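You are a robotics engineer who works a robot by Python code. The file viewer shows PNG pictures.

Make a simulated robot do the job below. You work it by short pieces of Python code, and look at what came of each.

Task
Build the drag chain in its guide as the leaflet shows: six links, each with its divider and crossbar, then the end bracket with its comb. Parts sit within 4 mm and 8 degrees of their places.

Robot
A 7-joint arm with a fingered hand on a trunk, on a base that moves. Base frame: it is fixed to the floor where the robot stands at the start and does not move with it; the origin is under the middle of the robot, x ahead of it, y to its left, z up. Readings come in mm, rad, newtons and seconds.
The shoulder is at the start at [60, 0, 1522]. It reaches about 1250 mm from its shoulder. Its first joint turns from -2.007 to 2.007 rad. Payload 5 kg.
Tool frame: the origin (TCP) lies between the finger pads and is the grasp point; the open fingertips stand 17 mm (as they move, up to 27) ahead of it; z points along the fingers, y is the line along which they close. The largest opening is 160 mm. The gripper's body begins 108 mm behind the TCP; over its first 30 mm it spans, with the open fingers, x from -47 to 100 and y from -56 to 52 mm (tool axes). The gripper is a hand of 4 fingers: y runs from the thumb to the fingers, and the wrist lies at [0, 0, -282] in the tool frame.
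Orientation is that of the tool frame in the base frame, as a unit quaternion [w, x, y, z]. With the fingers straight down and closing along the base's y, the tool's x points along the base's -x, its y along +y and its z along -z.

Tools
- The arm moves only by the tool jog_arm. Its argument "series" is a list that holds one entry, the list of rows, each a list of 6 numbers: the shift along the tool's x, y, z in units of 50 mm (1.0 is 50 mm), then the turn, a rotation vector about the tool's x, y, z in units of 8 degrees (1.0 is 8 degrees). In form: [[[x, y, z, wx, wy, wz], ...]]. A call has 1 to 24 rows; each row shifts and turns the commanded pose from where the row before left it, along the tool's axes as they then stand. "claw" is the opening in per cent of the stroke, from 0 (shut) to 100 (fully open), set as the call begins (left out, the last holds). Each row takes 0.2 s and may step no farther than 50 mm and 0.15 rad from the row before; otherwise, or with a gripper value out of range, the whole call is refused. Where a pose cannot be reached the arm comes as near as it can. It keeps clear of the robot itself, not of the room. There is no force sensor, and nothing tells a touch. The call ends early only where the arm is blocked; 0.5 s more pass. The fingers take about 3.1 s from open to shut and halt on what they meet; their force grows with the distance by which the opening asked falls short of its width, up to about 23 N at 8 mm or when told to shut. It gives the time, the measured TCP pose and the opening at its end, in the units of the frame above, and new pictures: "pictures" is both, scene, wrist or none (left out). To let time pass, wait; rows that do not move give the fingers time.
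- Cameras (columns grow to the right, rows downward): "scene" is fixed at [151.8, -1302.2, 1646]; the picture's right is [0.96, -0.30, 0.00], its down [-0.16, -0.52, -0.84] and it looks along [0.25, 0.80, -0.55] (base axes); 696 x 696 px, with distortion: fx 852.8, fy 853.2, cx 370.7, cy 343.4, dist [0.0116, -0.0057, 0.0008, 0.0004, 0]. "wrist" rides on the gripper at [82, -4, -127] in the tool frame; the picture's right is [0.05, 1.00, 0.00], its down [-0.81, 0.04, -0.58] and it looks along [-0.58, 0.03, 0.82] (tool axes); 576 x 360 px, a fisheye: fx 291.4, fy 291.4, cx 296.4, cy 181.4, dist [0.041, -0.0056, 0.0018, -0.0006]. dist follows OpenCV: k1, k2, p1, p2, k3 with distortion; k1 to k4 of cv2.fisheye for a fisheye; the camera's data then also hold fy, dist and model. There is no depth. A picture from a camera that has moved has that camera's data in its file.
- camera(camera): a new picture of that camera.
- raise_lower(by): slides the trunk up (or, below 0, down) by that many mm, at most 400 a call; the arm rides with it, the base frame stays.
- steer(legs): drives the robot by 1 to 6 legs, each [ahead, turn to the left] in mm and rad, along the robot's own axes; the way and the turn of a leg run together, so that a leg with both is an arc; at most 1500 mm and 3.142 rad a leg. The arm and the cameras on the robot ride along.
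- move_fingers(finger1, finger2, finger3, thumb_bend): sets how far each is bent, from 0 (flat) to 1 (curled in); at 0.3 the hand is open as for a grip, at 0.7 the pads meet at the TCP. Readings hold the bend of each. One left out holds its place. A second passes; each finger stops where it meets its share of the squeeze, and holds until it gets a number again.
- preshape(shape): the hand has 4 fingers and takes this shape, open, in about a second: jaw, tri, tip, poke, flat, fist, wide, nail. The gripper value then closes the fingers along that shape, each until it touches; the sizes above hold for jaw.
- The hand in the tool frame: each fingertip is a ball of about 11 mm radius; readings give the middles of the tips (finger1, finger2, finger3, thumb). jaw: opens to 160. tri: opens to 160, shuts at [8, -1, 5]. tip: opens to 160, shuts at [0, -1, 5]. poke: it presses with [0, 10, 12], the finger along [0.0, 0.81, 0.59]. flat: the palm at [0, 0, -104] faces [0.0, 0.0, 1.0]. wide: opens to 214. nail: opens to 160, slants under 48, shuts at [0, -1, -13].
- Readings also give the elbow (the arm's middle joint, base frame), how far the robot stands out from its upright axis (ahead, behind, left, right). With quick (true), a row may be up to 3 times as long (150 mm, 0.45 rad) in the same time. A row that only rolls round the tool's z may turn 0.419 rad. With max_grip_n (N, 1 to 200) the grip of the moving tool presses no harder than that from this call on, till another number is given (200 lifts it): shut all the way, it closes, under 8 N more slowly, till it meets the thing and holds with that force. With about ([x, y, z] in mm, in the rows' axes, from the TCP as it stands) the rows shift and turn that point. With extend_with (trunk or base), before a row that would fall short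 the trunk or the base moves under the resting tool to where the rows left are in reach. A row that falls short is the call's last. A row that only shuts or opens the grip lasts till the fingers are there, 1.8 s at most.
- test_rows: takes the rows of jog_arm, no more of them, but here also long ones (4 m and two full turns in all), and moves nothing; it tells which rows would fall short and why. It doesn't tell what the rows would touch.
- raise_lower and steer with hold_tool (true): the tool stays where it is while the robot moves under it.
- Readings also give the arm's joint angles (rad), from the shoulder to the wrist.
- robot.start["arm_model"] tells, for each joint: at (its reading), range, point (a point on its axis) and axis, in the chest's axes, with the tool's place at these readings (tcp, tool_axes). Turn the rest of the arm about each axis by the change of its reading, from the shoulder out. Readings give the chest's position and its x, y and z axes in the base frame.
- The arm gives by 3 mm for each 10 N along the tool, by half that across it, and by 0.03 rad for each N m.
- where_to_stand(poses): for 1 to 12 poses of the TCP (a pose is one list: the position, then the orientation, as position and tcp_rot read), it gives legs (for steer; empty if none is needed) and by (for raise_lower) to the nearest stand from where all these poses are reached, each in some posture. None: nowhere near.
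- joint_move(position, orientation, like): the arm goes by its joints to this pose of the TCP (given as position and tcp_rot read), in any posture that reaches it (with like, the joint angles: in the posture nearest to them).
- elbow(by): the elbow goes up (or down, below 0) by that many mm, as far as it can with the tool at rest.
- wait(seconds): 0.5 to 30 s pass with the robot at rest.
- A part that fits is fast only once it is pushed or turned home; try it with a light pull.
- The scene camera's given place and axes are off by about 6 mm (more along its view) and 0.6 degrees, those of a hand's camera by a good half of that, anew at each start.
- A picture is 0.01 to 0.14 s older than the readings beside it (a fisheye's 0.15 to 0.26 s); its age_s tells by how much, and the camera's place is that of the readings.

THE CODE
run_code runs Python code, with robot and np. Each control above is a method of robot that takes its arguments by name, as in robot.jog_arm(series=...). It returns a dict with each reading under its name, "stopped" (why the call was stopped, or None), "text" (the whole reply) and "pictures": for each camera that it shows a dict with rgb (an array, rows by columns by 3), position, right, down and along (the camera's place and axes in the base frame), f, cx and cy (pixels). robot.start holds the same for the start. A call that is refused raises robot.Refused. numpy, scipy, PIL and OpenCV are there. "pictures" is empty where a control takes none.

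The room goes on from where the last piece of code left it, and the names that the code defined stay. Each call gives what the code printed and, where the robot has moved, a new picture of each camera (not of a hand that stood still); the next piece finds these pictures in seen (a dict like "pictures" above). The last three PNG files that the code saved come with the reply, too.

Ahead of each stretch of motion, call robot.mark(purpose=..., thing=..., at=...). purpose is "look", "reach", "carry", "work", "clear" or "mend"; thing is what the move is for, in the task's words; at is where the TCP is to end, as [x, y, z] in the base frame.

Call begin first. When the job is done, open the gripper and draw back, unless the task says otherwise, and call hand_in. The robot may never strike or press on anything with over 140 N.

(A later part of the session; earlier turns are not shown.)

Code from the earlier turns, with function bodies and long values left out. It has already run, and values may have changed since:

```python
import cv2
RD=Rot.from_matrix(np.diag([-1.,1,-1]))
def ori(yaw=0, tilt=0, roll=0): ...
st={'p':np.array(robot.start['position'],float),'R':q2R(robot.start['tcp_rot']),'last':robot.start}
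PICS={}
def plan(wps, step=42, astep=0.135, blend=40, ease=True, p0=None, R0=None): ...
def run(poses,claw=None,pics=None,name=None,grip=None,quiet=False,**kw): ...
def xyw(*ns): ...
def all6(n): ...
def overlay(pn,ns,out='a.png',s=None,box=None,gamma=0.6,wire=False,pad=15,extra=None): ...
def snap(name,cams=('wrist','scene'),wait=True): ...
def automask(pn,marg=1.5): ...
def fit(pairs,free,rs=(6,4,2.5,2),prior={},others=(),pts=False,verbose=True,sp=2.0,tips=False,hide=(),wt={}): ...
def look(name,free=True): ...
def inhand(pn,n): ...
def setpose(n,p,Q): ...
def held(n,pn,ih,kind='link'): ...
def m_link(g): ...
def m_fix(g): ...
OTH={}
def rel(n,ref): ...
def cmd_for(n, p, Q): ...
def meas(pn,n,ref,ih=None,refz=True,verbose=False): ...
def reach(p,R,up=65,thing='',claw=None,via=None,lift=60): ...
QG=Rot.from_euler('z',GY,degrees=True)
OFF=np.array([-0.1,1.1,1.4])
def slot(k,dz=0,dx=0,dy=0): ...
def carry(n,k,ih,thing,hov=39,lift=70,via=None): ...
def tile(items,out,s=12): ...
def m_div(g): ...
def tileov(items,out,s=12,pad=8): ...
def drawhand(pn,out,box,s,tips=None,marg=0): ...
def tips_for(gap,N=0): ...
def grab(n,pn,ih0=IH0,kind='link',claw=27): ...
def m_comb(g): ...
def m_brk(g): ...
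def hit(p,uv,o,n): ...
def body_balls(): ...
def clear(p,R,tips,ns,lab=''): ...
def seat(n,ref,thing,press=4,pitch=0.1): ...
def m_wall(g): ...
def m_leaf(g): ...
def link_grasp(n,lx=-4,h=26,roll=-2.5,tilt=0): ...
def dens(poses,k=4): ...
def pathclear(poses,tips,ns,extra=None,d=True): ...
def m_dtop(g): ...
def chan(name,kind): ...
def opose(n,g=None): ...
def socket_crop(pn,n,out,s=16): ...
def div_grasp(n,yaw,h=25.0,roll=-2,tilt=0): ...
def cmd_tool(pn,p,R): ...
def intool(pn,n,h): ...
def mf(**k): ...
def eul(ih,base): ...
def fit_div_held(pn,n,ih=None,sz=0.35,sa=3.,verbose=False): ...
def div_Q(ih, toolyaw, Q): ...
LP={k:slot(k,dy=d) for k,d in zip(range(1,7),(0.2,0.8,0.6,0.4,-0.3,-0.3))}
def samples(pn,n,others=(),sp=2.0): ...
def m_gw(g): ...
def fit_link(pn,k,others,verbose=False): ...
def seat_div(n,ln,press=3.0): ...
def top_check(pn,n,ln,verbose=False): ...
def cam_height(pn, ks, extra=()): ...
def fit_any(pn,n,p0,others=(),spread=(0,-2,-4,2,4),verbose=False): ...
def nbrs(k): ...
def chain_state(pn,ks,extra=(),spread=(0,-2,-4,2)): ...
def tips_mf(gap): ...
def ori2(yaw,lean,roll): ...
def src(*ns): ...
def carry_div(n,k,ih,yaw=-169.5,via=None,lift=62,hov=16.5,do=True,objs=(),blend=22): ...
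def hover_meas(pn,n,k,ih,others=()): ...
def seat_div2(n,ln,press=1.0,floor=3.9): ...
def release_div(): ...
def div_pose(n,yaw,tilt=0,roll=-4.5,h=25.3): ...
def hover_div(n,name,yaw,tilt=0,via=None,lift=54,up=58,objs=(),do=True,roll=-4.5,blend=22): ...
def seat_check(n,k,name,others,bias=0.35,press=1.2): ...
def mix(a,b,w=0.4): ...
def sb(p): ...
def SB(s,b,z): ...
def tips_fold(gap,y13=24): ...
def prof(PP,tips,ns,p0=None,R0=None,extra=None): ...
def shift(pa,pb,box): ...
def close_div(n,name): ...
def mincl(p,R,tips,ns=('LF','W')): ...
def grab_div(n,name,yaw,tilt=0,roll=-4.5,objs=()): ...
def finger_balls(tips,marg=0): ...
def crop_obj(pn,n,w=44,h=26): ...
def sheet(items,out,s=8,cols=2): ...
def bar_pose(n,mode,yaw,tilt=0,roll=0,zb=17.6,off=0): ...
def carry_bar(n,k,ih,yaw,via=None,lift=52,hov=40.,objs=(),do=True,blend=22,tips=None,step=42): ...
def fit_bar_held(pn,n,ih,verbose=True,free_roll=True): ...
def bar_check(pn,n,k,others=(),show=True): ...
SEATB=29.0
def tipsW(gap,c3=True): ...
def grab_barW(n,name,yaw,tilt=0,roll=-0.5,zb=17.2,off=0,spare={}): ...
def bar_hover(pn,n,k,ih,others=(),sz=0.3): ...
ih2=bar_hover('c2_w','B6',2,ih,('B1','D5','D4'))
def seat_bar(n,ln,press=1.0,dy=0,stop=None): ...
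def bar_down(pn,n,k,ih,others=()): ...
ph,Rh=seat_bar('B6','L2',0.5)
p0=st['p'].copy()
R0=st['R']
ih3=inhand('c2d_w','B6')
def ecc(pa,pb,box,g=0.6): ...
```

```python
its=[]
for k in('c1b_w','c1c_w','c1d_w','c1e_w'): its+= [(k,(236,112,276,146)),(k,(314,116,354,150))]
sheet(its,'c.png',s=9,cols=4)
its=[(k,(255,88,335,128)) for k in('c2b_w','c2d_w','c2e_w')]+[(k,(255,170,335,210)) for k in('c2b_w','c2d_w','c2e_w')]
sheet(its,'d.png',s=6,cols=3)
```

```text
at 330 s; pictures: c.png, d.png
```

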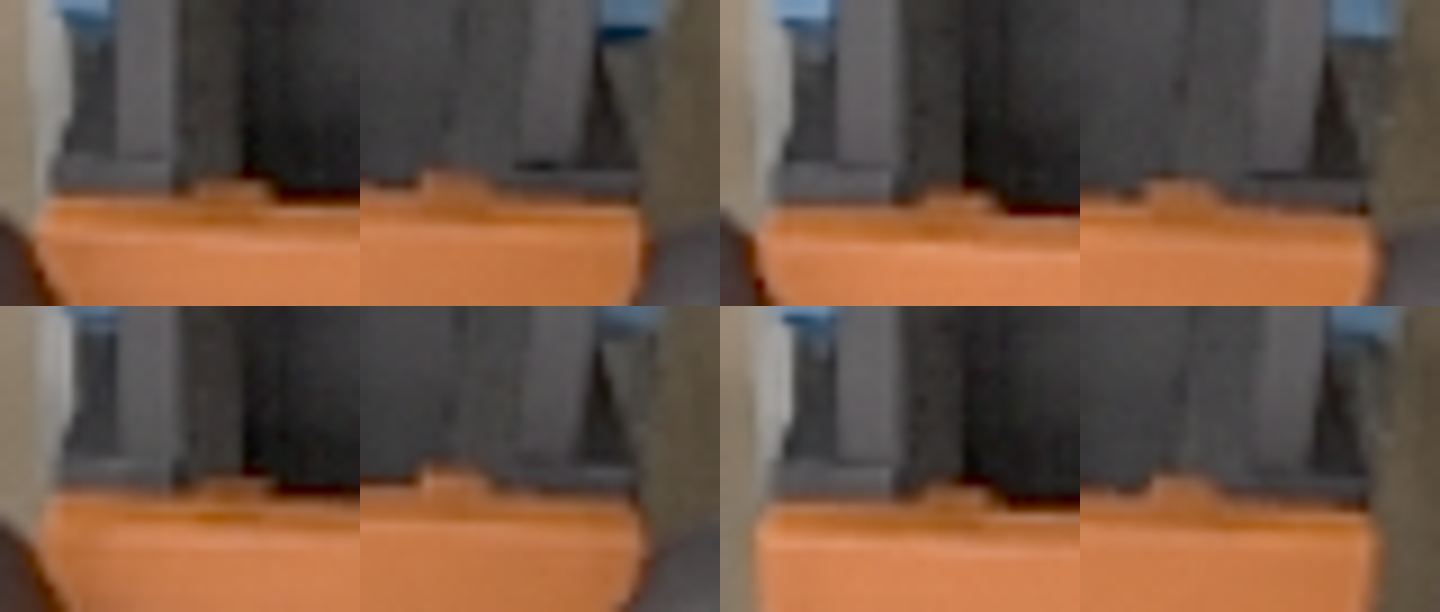

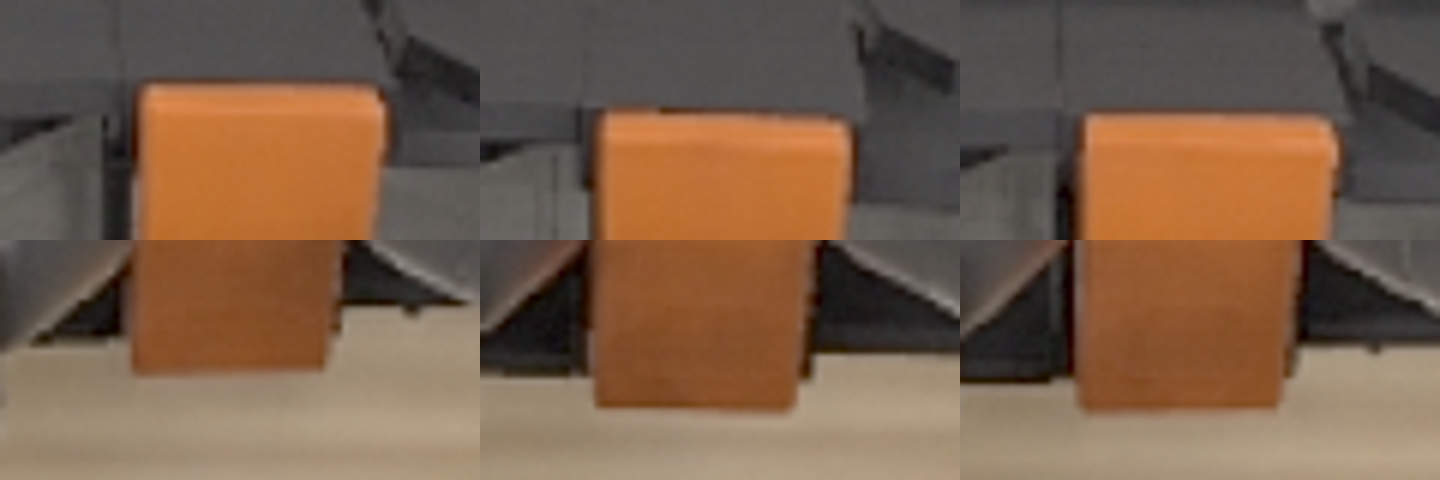

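```python
p0=st['p'].copy(); R0=st['R']
robot.mark(purpose='work',thing='link',at=(p0-[0,0,2.2]).tolist())
run([(p0-[0,0,1.2],R0),(p0-[0,0,2.2],R0)]); look('t1',free=False); print(st['last']['fingertips'])
run([(p0+[0,0,0.0],R0)]); look('t2',free=False); print(st['last']['fingertips'])
BX={'B6 near':(268,100,322,125),'B6 far':(268,184,316,206),'B1 near':(385,104,436,128),'B1 far':(388,158,420,180),'L4':(70,120,125,170),'guide':(150,66,420,96)}
for a,b in(('c2e_w','t1_w'),('t1_w','t2_w')):
    print(a,b,{k:ecc(a,b,v)[0].tolist() for k,v in BX.items()})
```

```text
t 330.8 pos [321.8 123.6 845.4] err [-0.4  -0.07  3.26] rot err(deg, base) [-0.27  0.11  0.  ] gap 136.3 stopped None
[[29.7, 125.6, -16.5], [0.3, 19.9, 6.8], [-30.0, -22.3, -35.4], [0.2, -20.3, 5.3]]
t 331.8 pos [322.1 124.2 845.6] err [-0.1   0.53  1.26] rot err(deg, base) [-0.27  0.11  0.  ] gap 136.4 stopped None
[[29.7, 125.6, -16.5], [0.3, 19.9, 6.8], [-30.0, -22.3, -35.4], [0.2, -20.3, 5.3]]
c2e_w t1_w {'B6 near': [0.44, 0.97], 'B6 far': [0.24, 1.23], 'B1 near': [1.15, 0.84], 'B1 far': [1.11, 0.93], 'L4': [-1.52, 1.34], 'guide': [0.25, 0.59]}
t1_w t2_w {'B6 near': [-0.09, -0.79], 'B6 far': [-0.24, -0.94], 'B1 near': [-1.01, -1.01], 'B1 far': [-1.01, -0.82], 'L4': [0.67, -1.28], 'guide': [-0.31, -0.78]}
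at 332 s; pictures: scene, wrist
```

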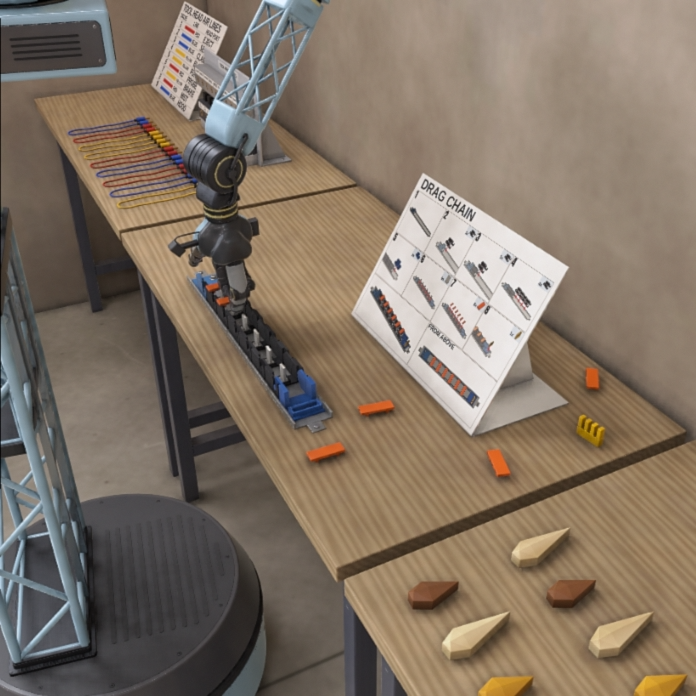

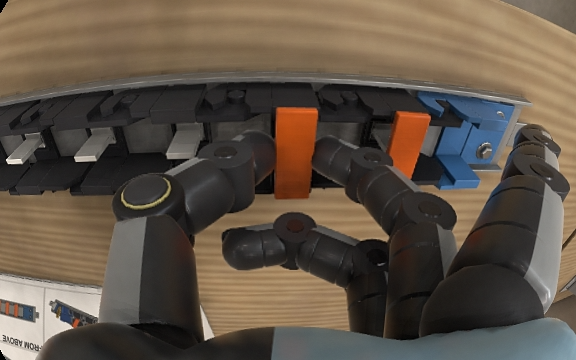

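```python
robot.mark(purpose='work',thing='link',at=(p0+[0,0,1.3]).tolist())
run([(p0+[0,0,1.3],R0)]); look('t3',free=False); print(st['last']['fingertips'])
for a,b in(('t2_w','t3_w'),):
    print(a,b,{k:ecc(a,b,v)[0].tolist() for k,v in BX.items()})
```

```text
t 332.9 pos [322.7 124.2 847.3] err [0.5  0.53 1.66] rot err(deg, base) [-0.27  0.11  0.  ] gap 136.4 stopped None
[[29.7, 125.6, -16.5], [0.3, 19.9, 6.8], [-30.0, -22.3, -35.4], [0.2, -20.3, 5.3]]
t2_w t3_w {'B6 near': [0.18, -0.05], 'B6 far': [0.01, -0.29], 'B1 near': [-1.01, -1.17], 'B1 far': [-0.89, -0.71], 'L4': [0.57, -1.1], 'guide': [0.0, -0.75]}
at 333 s; pictures: scene, wrist
```

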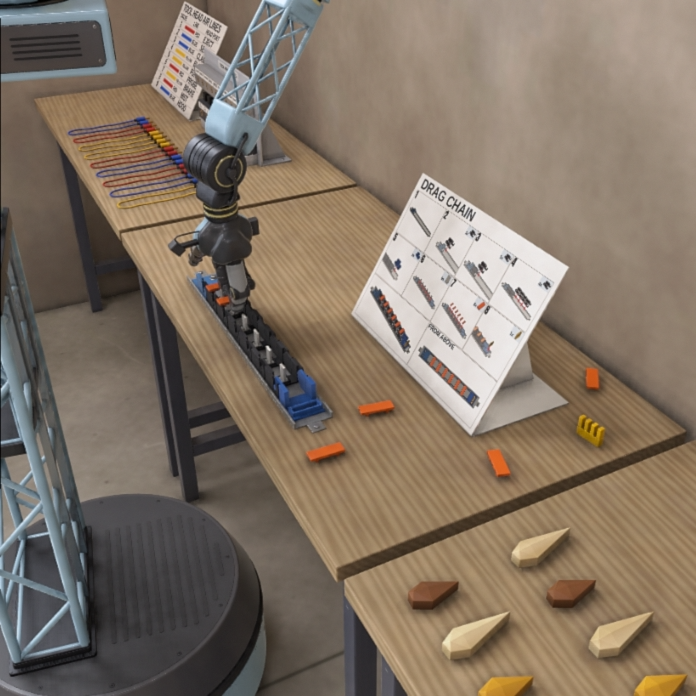

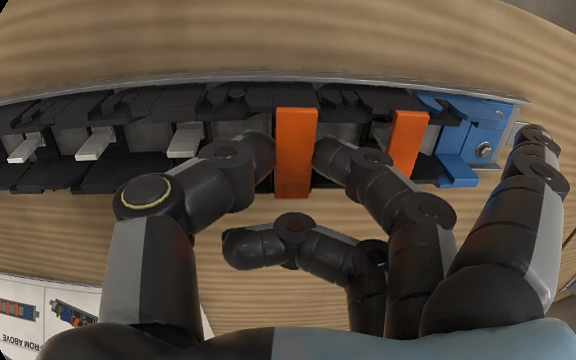

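```python
run([(p0-[0,0,0.3],R0)],quiet=True)
robot.mark(purpose='clear',thing='crossbar',at=(p0+[0,0,25]).tolist())
mf(finger2=0.635,thumb_bend=0.63); look('c2f',free=False)
def bar_check(pn,n,k,others=(),show=True):
    ln='L%d'%k; setpose(n,LP[k]+[0,0,SEATB],QG); fit_link(pn,k,(n,)+tuple(others)); setpose(n,opose(ln)[0]+[0,0,SEATB+0.4],QG); OTH[(pn,n)]=(); automask(pn,0.5)
    fit([(pn,n)],xyw(n),rs=(4,3,2),sp=0.8,verbose=False); a=rel(n,ln); print(n,'if seated: along %.2f lateral %.2f yaw %.2f'%(a[0][0],a[0][1],a[1][0]),'link vs LP',QG.inv().apply(opose(ln)[0]-LP[k])[:2])
    if show: overlay(pn,[n,ln],'a.png',s=7,box=(205,60,385,230))
    setpose(n,LP[k]+[0,0,SEATB],QG)
bar_check('c2f_w','B6',2,('B1','D5','D4'))
chain_state('c2f_w',[1,2,3,4],extra=('B1','B6','D4','D1','D2'))
fit_link('c2f_w',3,('B6','D4','D1')); print(QG.inv().apply(opose('L3')[0]-LP[3]))
top_check('c2f_w','D4','L3'); print(opose('D4')[0]-LP[3])
Rg=ori(10.5,0,-4.5); pg=LP[3]+[0,0,3.9+25.3]-Rg.apply([0,0,5.2])
setpose('D4',LP[3]+[0,0,3.9],QG); setpose('L2',LP[2],QG); setpose('L3',LP[3],QG); setpose('L4',LP[4],QG)
clear(pg,Rg,st['last']['fingertips'],['B6','L2','L3','L4','D4','D1'])
```

```text
bend [0.0, 0.63, 0.92, 0.63] tips [[29.7, 125.6, -16.5], [-0.6, 24.3, 6.8], [-30.0, -22.3, -35.4], [-0.7, -26.9, 3.9]] t 335.0
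Traceback (most recent call last):
  File "code82", line 8, in fit_link
    OTH[(pn,n)]=tuple(others)+nb+('GW',); fit([(pn,n)],xyw(n),rs=(4,3,2),prior={n+'.yaw':(GY,0.5)},verbose=verbose,sp=1.5); return n
                                          ~~~^^^^^^^^^^^^^^^^^^^^^^^^^^^^^^^^^^^^^^^^^^^^^^^^^^^^^^^^^^^^^^^^^^^^^^^^^^^^^
  File "code21", line 17, in fit
    S=samples(pn,n,others,sp)
  File "code81", line 8, in samples
    return _samples(pn,n,oth,sp)
  File "code28", line 11, in m_link
    out.append(box(-m,m,k*yi,k*yo,0,H))
               ~~~^^^^^^^^^^^^^^^^^^^^
TypeError: 'tuple' object is not callable
at 336 s; pictures: scene, wrist
```

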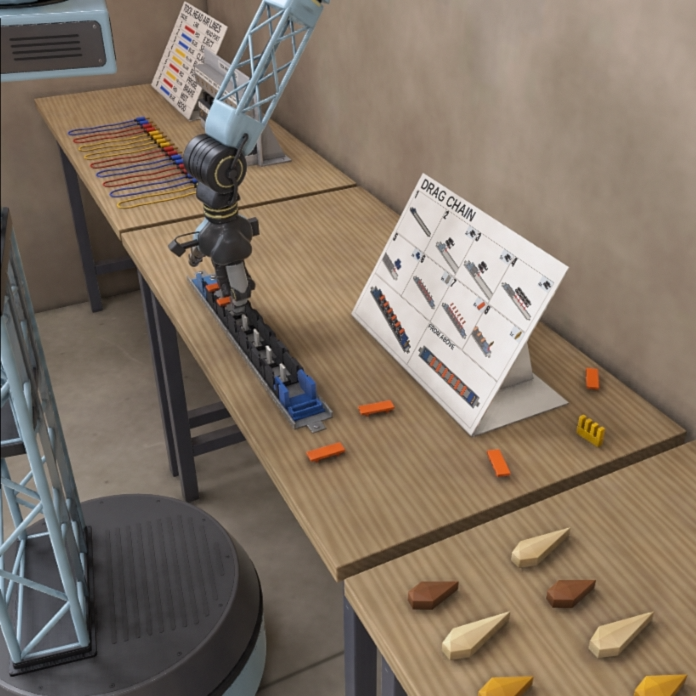

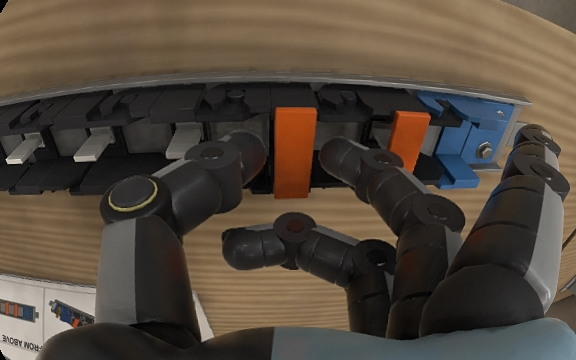

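```python
def box(x0,x1,y0,y1,z0,z1):
    return np.array([[x,y,z] for y in(y0,y1) for x,z in((x0,z0),(x1,z0),(x1,z1),(x0,z1))],float)
def bar_check(pn,n,k,others=(),show=True):
    ln='L%d'%k; setpose(n,LP[k]+[0,0,SEATB],QG); fit_link(pn,k,(n,)+tuple(others)); setpose(n,opose(ln)[0]+[0,0,SEATB+0.4],QG); OTH[(pn,n)]=(); automask(pn,0.5)
    fit([(pn,n)],xyw(n),rs=(4,3,2),sp=0.8,verbose=False); a=rel(n,ln); print(n,'if seated: along %.2f lateral %.2f yaw %.2f'%(a[0][0],a[0][1],a[1][0]),'link vs LP',QG.inv().apply(opose(ln)[0]-LP[k])[:2])
    if show: overlay(pn,[n,ln],'a.png',s=7,box=(205,60,385,230))
    setpose(n,LP[k]+[0,0,SEATB],QG)
bar_check('c2f_w','B6',2,('B1','D5','D4'))
chain_state('c2f_w',[1,2,3,4],extra=('B1','B6','D4','D1','D2'))
fit_link('c2f_w',3,('B6','D4','D1')); print(QG.inv().apply(opose('L3')[0]-LP[3]))
top_check('c2f_w','D4','L3')
Rg=ori(10.5,0,-4.5); pg=LP[3]+[0,0,3.9+25.3]-Rg.apply([0,0,5.2])
setpose('D4',LP[3]+[0,0,3.9],QG); setpose('L2',LP[2],QG); setpose('L3',LP[3],QG); setpose('L4',LP[4],QG)
clear(pg,Rg,st['last']['fingertips'],['B6','L2','L3','L4','D4','D1'])
```

```text
B6 if seated: along -0.28 lateral -0.15 yaw 0.31 link vs LP [1.47 0.2 ]
c2f_w L1 score 1.73 off nominal [-0.23  0.12] yaw -79.31
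c2f_w L2 score 1.90 off nominal [0.36 0.8 ] yaw -79.46
c2f_w L3 score 1.59 off nominal [0.33 0.45] yaw -79.57
c2f_w L4 score 1.66 off nominal [0.15 0.24] yaw -79.19
[1.94 0.15 0.  ]
score 0.62 top if seated: along 0.93 lateral 1.14 yaw 4.0; if centred, proud by 1.74 in tool [ -1.34 -62.86   4.41]
 table [52.  20.8 53.7 17.7] B6:[36.7  0.2 36.3 65.7] L2:[24.8 11.7 25.2 35.3] L3:[62.7  7.7 16.5 10.6] L4:[103.5  32.6  21.5   5.1] D4:[86.7  5.5 29.1  6. ] D1:[126.8  66.8  42.    6.3]
at 336 s; pictures: a.png
```

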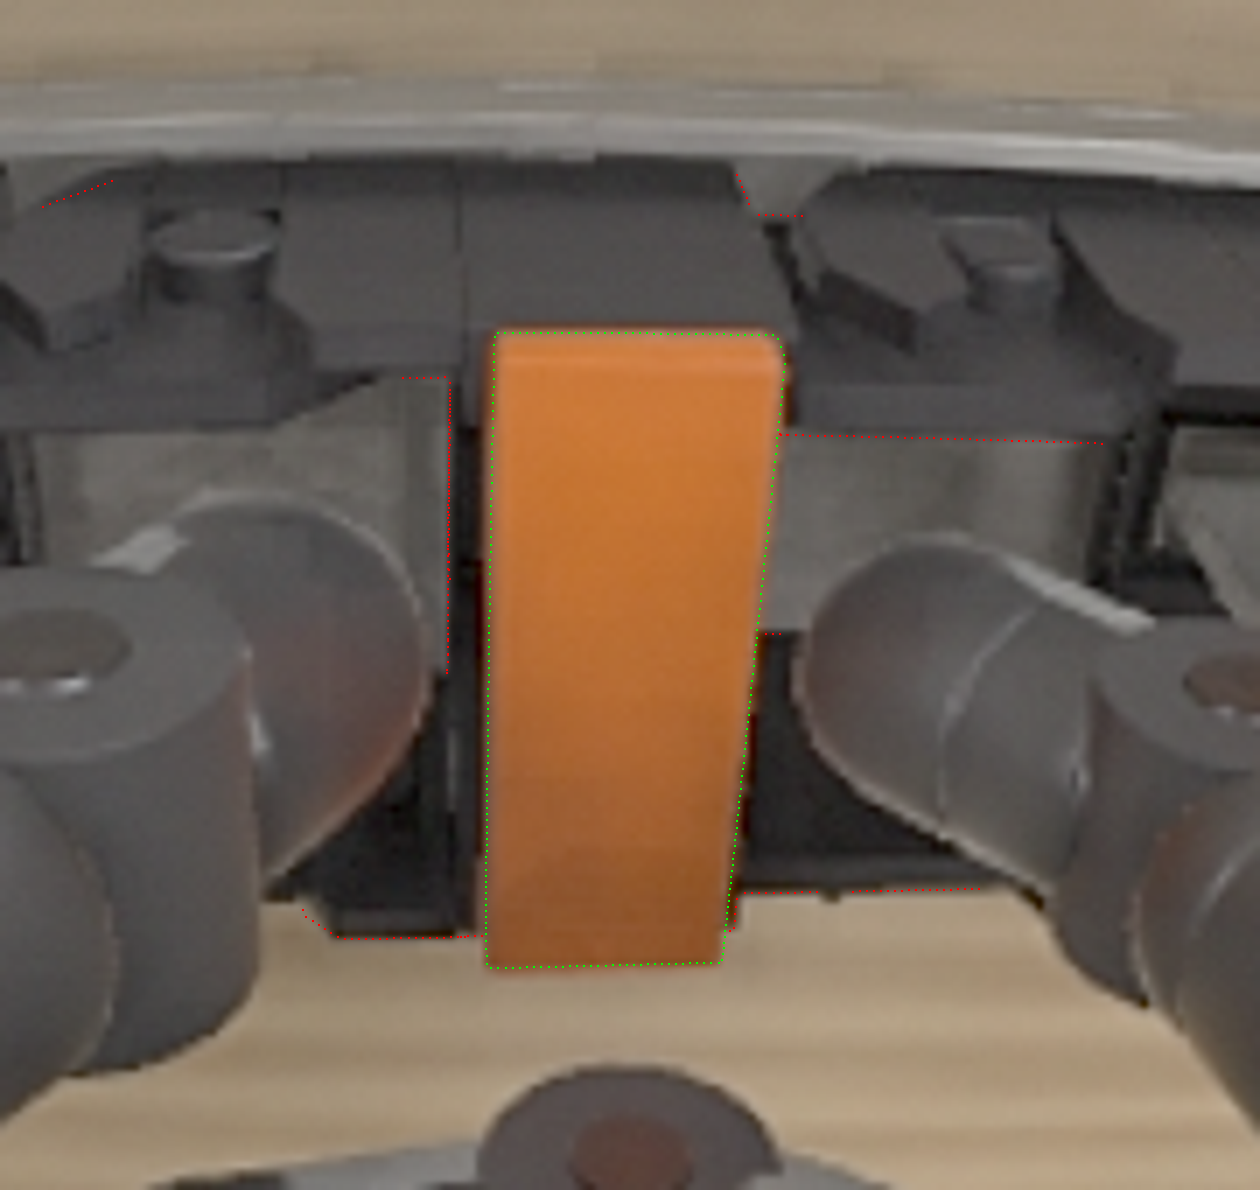

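```python
for k,dx,dy in((1,-0.2,0.0),(2,0.3,0.5),(3,0.3,0.3),(4,0.1,0.2),(5,-0.5,0.1),(6,-1.0,0.2),(7,-1.5,0.2)): LP[k]=slot(k,0,dx,dy)
for n,k in(('D6',1),('D5',2),('D4',3),('D1',4),('D2',5),('D3',6)): setpose(n,LP[k]+[0,0,3.9],QG); setpose('L%d'%k,LP[k],QG)
setpose('B1',LP[1]+[0,0,SEATB],QG); setpose('B6',LP[2]+[0,0,SEATB],QG); setpose('E1',LP[7],QG)
pg=LP[4]+[0,0,3.9+25.3]-Rg.apply([0,0,5.2]); pc,Rc=cmd_tool('c2f_w',pg,Rg)
PP=plan([(st['p']+[0,0,30],st['R']),(pc+[0,0,38],Rc),(pc+[0,0,22],Rc)],blend=10,step=25)
pathclear(PP,st['last']['fingertips'],['B6','L2','L3','L4','D4','D1'])
robot.mark(purpose='reach',thing='divider',at=pc.tolist())
run(PP); look('t4')
fit_link('t4_w',4,('D1','D4','D2')); print(QG.inv().apply(opose('L4')[0]-LP[4])); top_check('t4_w','D1','L4')
setpose('D1',opose('D1')[0]+[0,0,0.6],opose('D1')[1])
pg=opose('D1')[0]+[0,0,25.3]-Rg.apply([0,-0.2,5.2])+0.3*Rg.apply([1,0,0]); pc,Rc=cmd_tool('t4_w',pg,Rg); print(pc-st['p'])
clear(pg,Rg,st['last']['fingertips'],['L3','L4','L5','D4','D1','D2','B6'])
```

```text
B6 3 (at [322. 124. 847.], ball [-1. 24.  7.]); L2 9 (at [322. 124. 847.], ball [-1. 24.  7.]); L3 7 (at [322. 124. 847.], ball [ -1. -27.   4.]); L4 14 (at [345.   3. 857.], ball [-1. 24.  7.]); D4 11 (at [322. 124. 847.], ball [ -1. -32.  -7.]); D1 12 (at [345.   3. 857.], ball [ -1. -27.   4.])
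t 337.6 pos [345.2   1.6 857.8] err [-0.29 -0.98  0.74] rot err(deg, base) [-0.19  0.38  0.06] gap 142.3 stopped None
[ 0.5  -0.46  0.  ]
score 1.00 top if seated: along -0.17 lateral 0.89 yaw 1.1; if centred, proud by 1.69 in tool [-1.43 -0.85 21.81]
[  0.93   0.91 -20.01]
 table [52.  20.8 53.8 17.7] L3:[24.5 11.6 25.5 35.6] L4:[62.8  7.3 16.6  9.8] L5:[103.5  32.7  21.5   5.4] D4:[48.7  6.2 49.2 67.9] D1:[86.9  5.7 28.9  5.8] D2:[126.9  66.7  41.9   6.3] B6:[ 10.8  57.9  77.4 128.1]
at 338 s; pictures: scene, wrist
```

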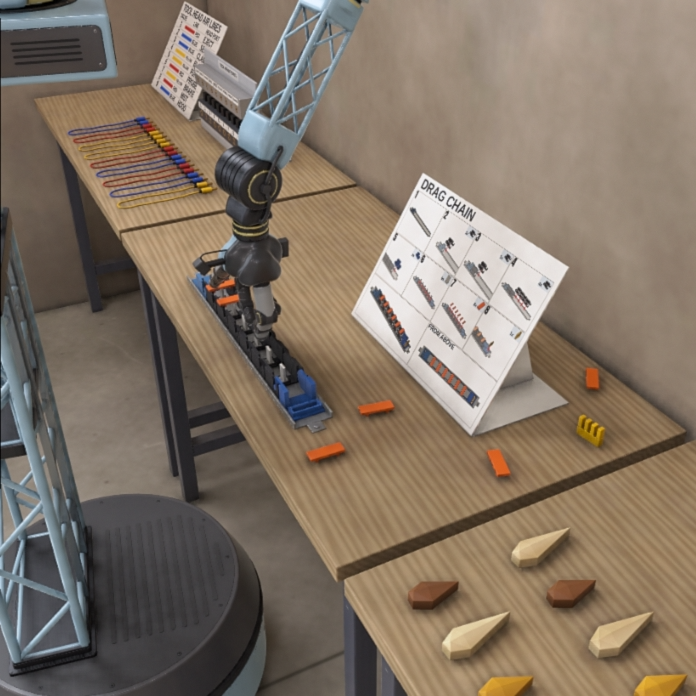

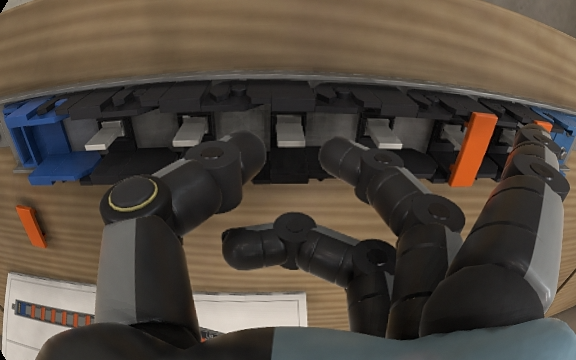

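```python
pc=pc+Rc.apply([0,-0.3,0])
run([(pc+[0,0,10],Rc),(pc+[0,0,3],Rc),(pc,Rc)],quiet=True)
mf(finger2=0.68,thumb_bend=0.672); look('t5',free=False)
robot.mark(purpose='work',thing='divider',at=(pc+[0,0,2.2]).tolist())
run([(pc+[0,0,2.2],Rc)]); look('t6',free=False)
BD={'div top':(276,152,312,168),'link plate':(262,98,325,126),'link far':(262,176,325,200),'D4':(365,130,410,170),'guide':(150,66,420,96)}
print({k:ecc('t5_w','t6_w',v)[0].tolist() for k,v in BD.items()})
sheet([(k,(230,75,370,215)) for k in('t5_w','t6_w')],'c.png',s=5,cols=2)
```

```text
bend [0.0, 0.67, 0.92, 0.67] tips [[29.7, 125.6, -16.5], [-0.1, 15.1, 6.5], [-30.0, -22.3, -35.4], [0.1, -18.8, 4.6]] t 340.2
t 341.1 pos [346.5   3.2 840. ] err [ 0.03 -0.    0.78] rot err(deg, base) [ 0.04 -0.01 -0.11] gap 135.0 stopped None
{'div top': [-0.06, -0.05], 'link plate': [1.09, -0.57], 'link far': [0.77, -1.35], 'D4': [-0.24, -0.94], 'guide': [1.2, -0.32]}
at 342 s; pictures: scene, wrist, c.png
```

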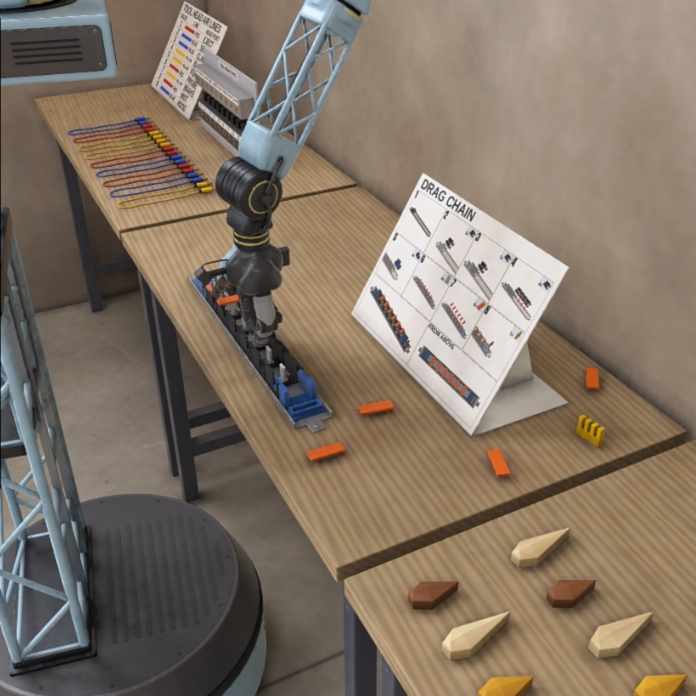

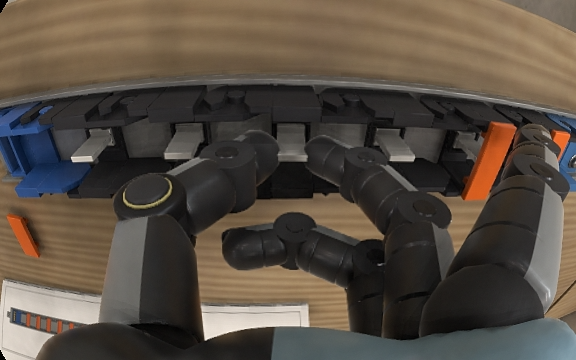

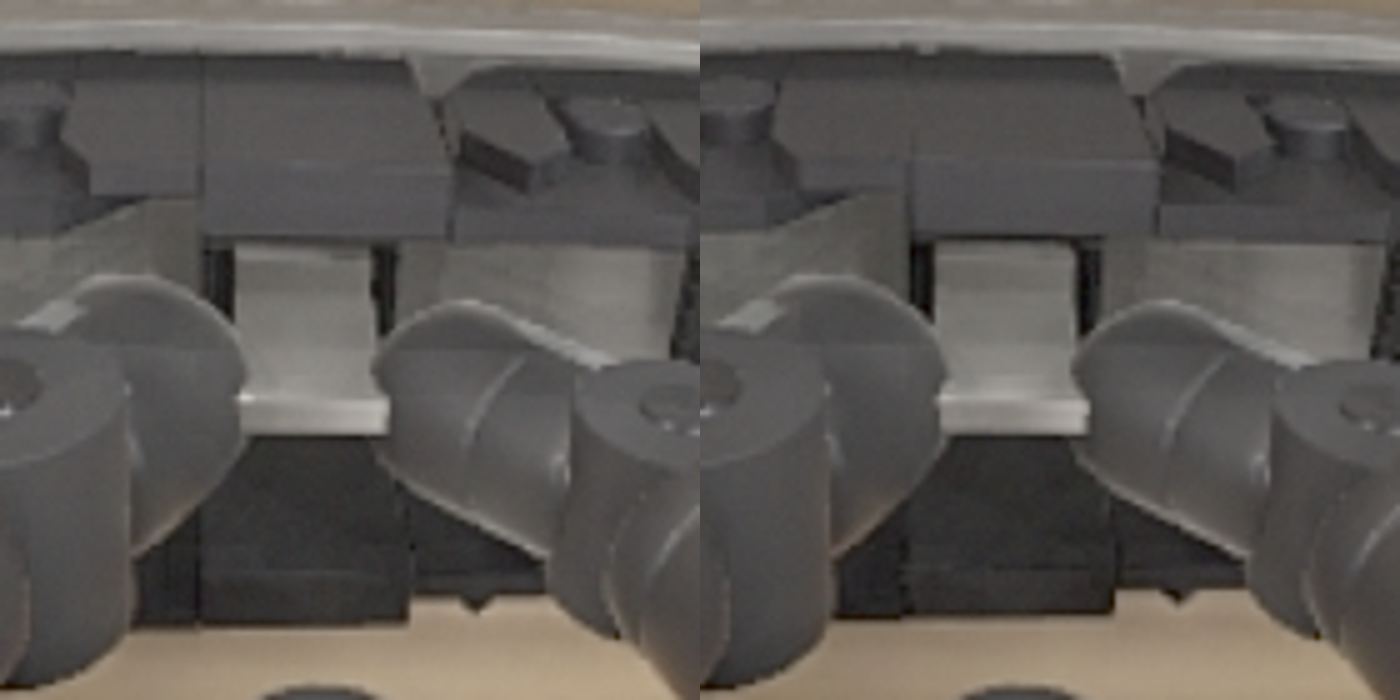

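```python
run([(pc-[0,0,0.6],Rc)],quiet=True)
release_div(); look('t7',free=False); fit_link('t7_w',4,('D1','D4','D2')); top_check('t7_w','D1','L4'); setpose('D1',LP[4]+[0,0,3.9],QG)
def tipsL(gap,y1=87,z1=6): return [[30,y1,z1],[0,gap/2+11,6.5],[-30,-23,-35],[0,-gap/2-13,4.2]]
for n in('B2','B3','B4'):
    for pn in('d4_w',) if n=='B2' else ():
        fit([(pn,n)],xyw(n),rs=(4,3,2),sp=1.0)
for n,yaw in(('B2',-89),('B3',-82),('B4',-7)):
    p,R=bar_pose(n,'L',yaw,-2,0,zb=18.6); print(n,p,end=' '); clear(p,R,tipsL(67),['LF','E1','GW',n]+[x for x in('B2','B3','B4','C') if x!=n])
pB,RB=bar_pose('B2','L',-89,-2,0,zb=18.6); top=st['p']+[0,0,52]
PP=plan([(pB-OFF+[0,0,66],RB),(pB-OFF+[0,0,28],RB)],blend=25,p0=top,R0=st['R']); print(len(PP)); prof(PP,tipsL(67,100,16),['LF','E1','L4'])
```

```text
bend [0.0, 0.64, 0.92, 0.63] tips [[29.7, 125.6, -16.5], [0.2, 22.2, 6.7], [-30.0, -22.3, -35.4], [-0.3, -26.8, 4.7]] t 343.3
score 1.00 top if seated: along 0.27 lateral 0.81 yaw -0.1; if centred, proud by 1.33 in tool [0.14 0.7  2.73]
n 118 med 0.1 B2.x=494.56(0.14) B2.y=-239.58(0.05) B2.yaw=90.62(0.17)
B2 [ 494.56 -239.77  818.92]  table [ 2.7  1.1 34.6  1.4] LF:[  9.2  45.2  82.2 140.8] palm 109 wrist 148 cam 138 E1:[142.7 114.9  79.7  27.5] GW:[141.6 103.3  62.2  10.8] B2:[51.4  5.7 30.1  6.1] B3:[175.2 131.1  69.2  62.2] B4:[177.1 156.6 145.8 219.2] C:[253.4 254.4 257.6 351. ]
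B3 [ 389.44 -323.32  818.92]  table [ 2.7  1.1 34.6  1.4] LF:[127.5 156.8 182.8 260. ] palm 214 wrist 251 cam 249 E1:[ 74.1  90.2 123.8  90.9] GW:[ 55.1  71.9 106.2  71.3] B3:[51.4  5.7 30.1  6.1] B2:[ 20.5  59.  105.2 134.1] B4:[177.  179.5 186.8 273.6] C:[315.  325.1 335.9 428.2]
B4 [ 629.65 -421.73  818.92]  table [ 2.7  1.1 34.6  1.4] LF:[  4.7  12.6  35.7 114.7] palm 49 wrist 86 cam 137 E1:[215.2 253.9 293.1 313.1] GW:[198.5 236.5 275.5 294. ] B4:[51.4  5.7 30.1  6.1] B2:[109.4 150.2 191.1 228. ] B3:[180.8 209.7 246.  235. ] C:[164.8 133.3 107.1 165. ]
16
[ 378. -204.] 888 [ 7. -0.  4.] LF 196 | E1 86 | L4 38
[ 359. -197.] 888 [-1.  0.  4.] LF 190 | E1 71 | L4 36
[ 340. -190.] 888 [-8.  1.  4.] LF 183 | E1 57 | L4 34
[ 320. -182.] 887 [-15.   1.   4.] LF 171 | E1 45 | L4 34
[ 301. -175.] 887 [-22.   1.   4.] LF 153 | E1 35 | L4 42
[ 282. -168.] 886 [-30.   2.   3.] LF 136 | E1 30 | L4 56
[ 262. -161.] 886 [-37.   2.   3.] LF 119 | E1 29[0, -46, 4] | L4 73
[ 243. -153.] 886 [-44.   2.   3.] LF 103 | E1 29[0, -46, 4] | L4 92
[ 224. -146.] 885 [-51.   2.   2.] LF 88 | E1 29[0, -46, 4] | L4 115
[ 204. -139.] 885 [-58.   2.   2.] LF 74 | E1 29[0, -46, 4] | L4 142
[ 185. -132.] 885 [-66.   2.   1.] LF 61 | E1 33 | L4 164
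[ 166. -124.] 884 [-73.   2.   1.] LF 49 | E1 41 | L4 178
[ 147. -117.] 884 [-80.   2.   1.] LF 38 | E1 51 | L4 191
[ 137. -113.] 884 [-87.   2.   0.] LF 32 | E1 55 | L4 195
[ 122. -108.] 863 [-89.   2.   0.] LF 16[30, 100, 16] | E1 51 | L4 205
[ 122. -108.] 846 [-89.   2.   0.] LF 7[30, 100, 16] | E1 40 | L4 200
at 344 s; pictures: scene, wrist
```

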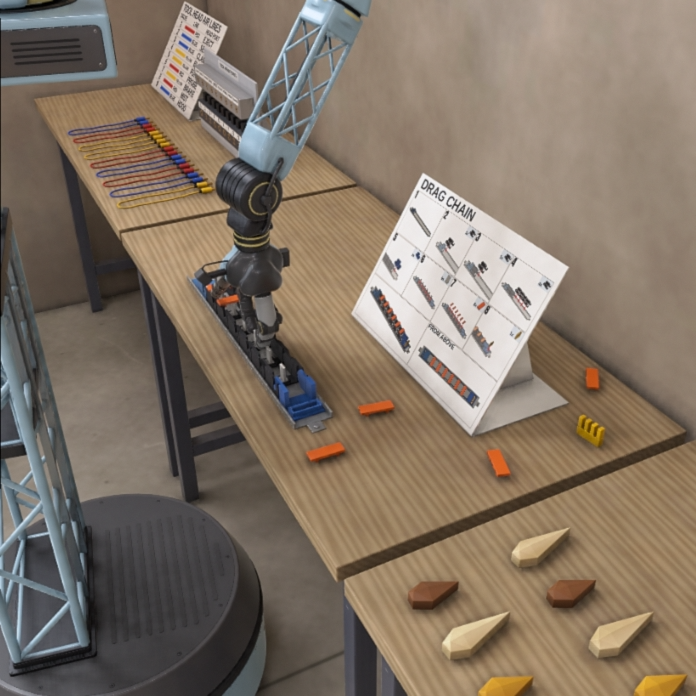

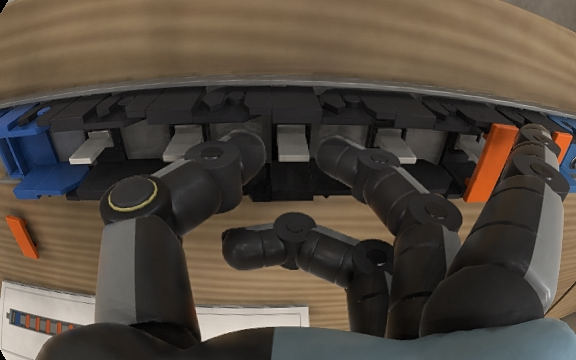

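```python
run(plan([(top,st['R'])],step=30),quiet=True)
robot.mark(purpose='reach',thing='crossbar',at=pB.tolist())
mf(finger1=0.42,finger2=0.535,thumb_bend=0.535)
run(plan([(pB-OFF+[0,0,66],RB),(pB-OFF+[0,0,28],RB)],blend=25,astep=0.145)); look('b2'); print(st['last']['fingertips'],st['last']['bend'])
OTH[('b2_w','B2')]=(); fit([('b2_w','B2')],xyw('B2'),rs=(5,4,3,2),sp=1.0); pp=opose('B2')
fit([('b2_w','B2')],xyw('B2')+['B2.z'],rs=(3,2),sp=1.0); setpose('B2',*pp)
overlay('b2_w',['B2'],'a.png',s=9,pad=20)
```

```text
bend [0.26, 0.53, 0.92, 0.53] tips [[29.7, 95.2, 3.4], [0.1, 44.5, 6.8], [-30.0, -22.3, -35.4], [-0.1, -45.6, 4.2]] t 346.2
t 349.7 pos [ 494.5 -240.3  847.4] err [-0.16  0.57  1.88] rot err(deg, base) [-0.22  0.31 -0.13] gap 101.8 stopped None
[[30.5, 67.0, 6.5], [0.1, 44.5, 6.8], [-30.0, -22.3, -35.4], [-0.1, -45.6, 4.2]] [0.42, 0.53, 0.92, 0.53]
n 237 med 0.36 B2.x=496.32(0.05) B2.y=-238.61(0.04) B2.yaw=90.49(0.16)
n 234 med 0.32 B2.x=496.36(0.06) B2.y=-239.30(0.14) B2.yaw=90.62(0.15) B2.z=-1.56(0.32)
at 350 s; pictures: scene, wrist, a.png
```

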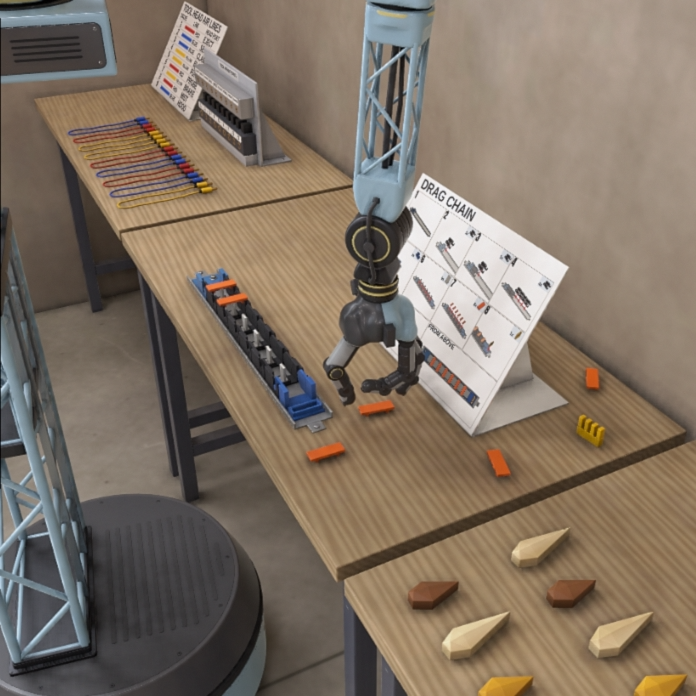

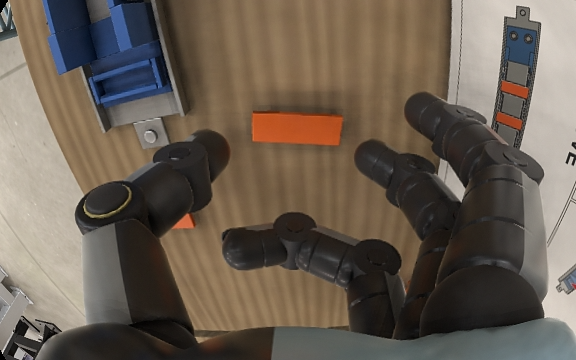

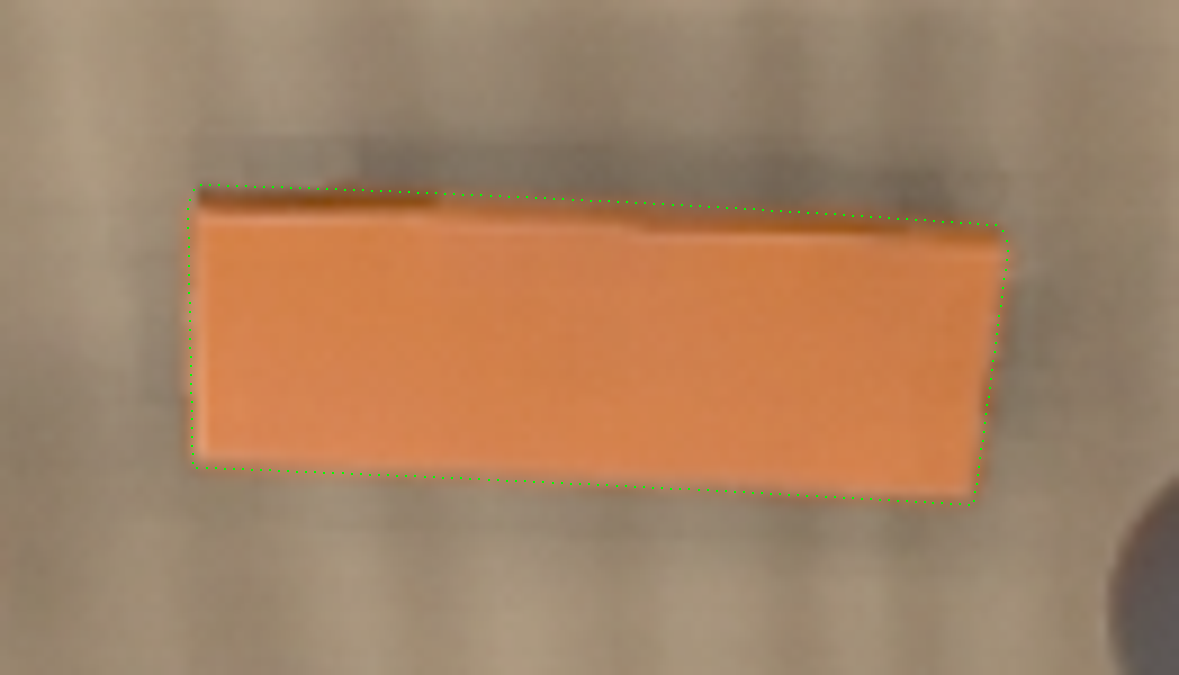

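```python
def grab_barL(n,name,yaw,tilt=-2,roll=0,zb=18.2):
    p,R=bar_pose(n,'L',yaw,tilt,roll,zb=zb); pc,Rc=cmd_tool(name+'_w',p-R.apply([0,-0.3,0]),R); e0=np.array(st['last']['position'])-st['p']
    robot.mark(purpose='reach',thing='crossbar',at=pc.tolist())
    run([(pc+[0,0,15],Rc),(pc+[0,0,5],Rc),(pc,Rc)])
    mf(finger2=0.582,thumb_bend=0.574); look(name+'c',free=False); pn=name+'c_w'; automask(pn,0.3); OTH[(pn,n)]=()
    print('err z free %.1f now %.1f'%(e0[2],st['last']['position'][2]-st['p'][2]))
    fit([(pn,n)],xyw(n),rs=(4,3,2),sp=1.0); ih=inhand(pn,n); print(ih[0],(RD.inv()*ih[1]).as_euler('ZYX',degrees=True),st['last']['fingertips'])
    overlay(pn,[n],'a.png',s=7,pad=35); return ih
ih=grab_barL('B2','b2',-89)
```

```text
t 351.2 pos [ 496.4 -238.8  820.3] err [-0.54 -0.07  2.75] rot err(deg, base) [-0.16  0.17 -0.07] gap 101.8 stopped None
bend [0.42, 0.57, 0.92, 0.56] tips [[30.5, 67.0, 6.5], [0.5, 34.4, 7.3], [-30.0, -22.3, -35.4], [0.8, -39.1, 2.7]] t 352.3
err z free 2.2 now 2.7
n 212 med 0.17 B2.x=495.17(0.10) B2.y=-239.35(0.03) B2.yaw=91.28(0.11)
[-1.51 -1.07 19.55] [-179.22    2.11    0.03] [[30.5, 67.0, 6.5], [0.5, 34.4, 7.3], [-30.0, -22.3, -35.4], [0.8, -39.1, 2.7]]
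at 353 s; pictures: scene, wrist, a.png
```

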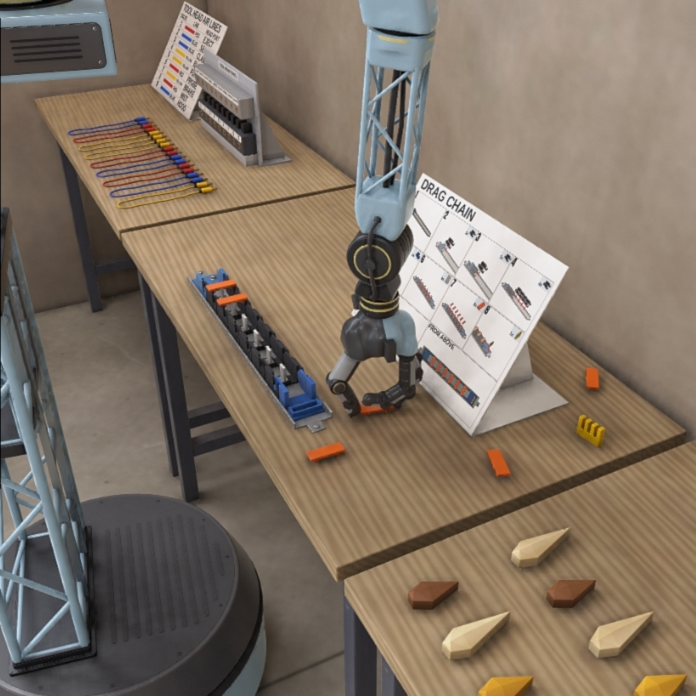

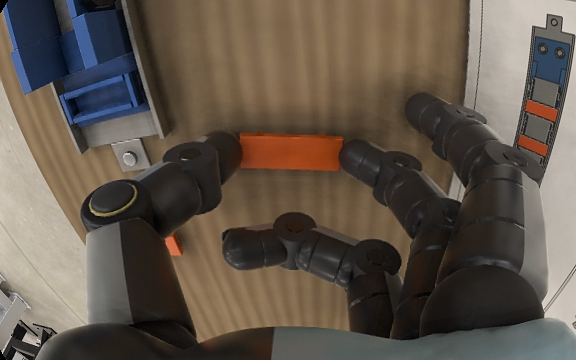

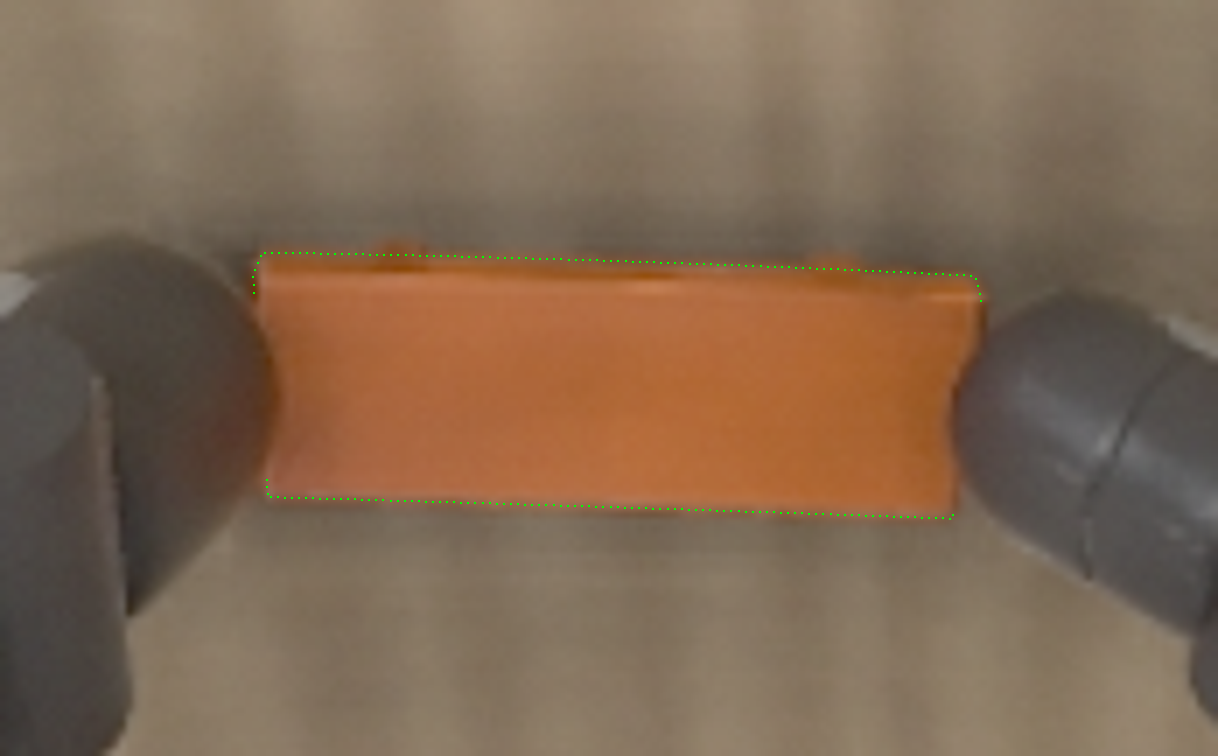

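```python
robot.mark(purpose='carry',thing='crossbar',at=(LP[3]+[0,0,49]).tolist())
p0=st['p'].copy(); R0=st['R']
run([(p0+[0,0,d],R0) for d in(4,11)]); look('b2d'); print(st['last']['fingertips'])
def bar_inhand(pn,n,ih,sz=0.7):
    held(n,pn,ih,'bar'); automask(pn,0.3); OTH[(pn,n)]=()
    fit([(pn,n)],all6(n),rs=(4,3,2),sp=0.8,prior={n+'.z':sz,n+'.pitch':1,n+'.roll':1.5}); i2=inhand(pn,n); print(i2[0],(RD.inv()*i2[1]).as_euler('ZYX',degrees=True)); return i2
i2=bar_inhand('b2d_w','B2',ih)
sheet([(k,(215,115,375,185)) for k in('b2c_w','b2d_w')],'c.png',s=7,cols=1)
```

```text
t 353.6 pos [ 495.9 -237.8  830.7] err [-1.04  0.93  2.15] rot err(deg, base) [-0.16  0.17 -0.07] gap 95.0 stopped None
[[30.5, 67.0, 6.5], [0.5, 34.4, 7.3], [-30.0, -22.3, -35.4], [0.8, -39.1, 2.7]]
n 268 med 0.1 B2.x=495.40(0.12) B2.y=-239.45(0.24) B2.z=9.36(0.36) B2.yaw=90.58(0.41) B2.pitch=-0.39(0.57) B2.roll=1.24(0.77)
[-1.72 -1.19 20.04] [-179.92    1.76    1.28]
at 354 s; pictures: scene, wrist, c.png
```

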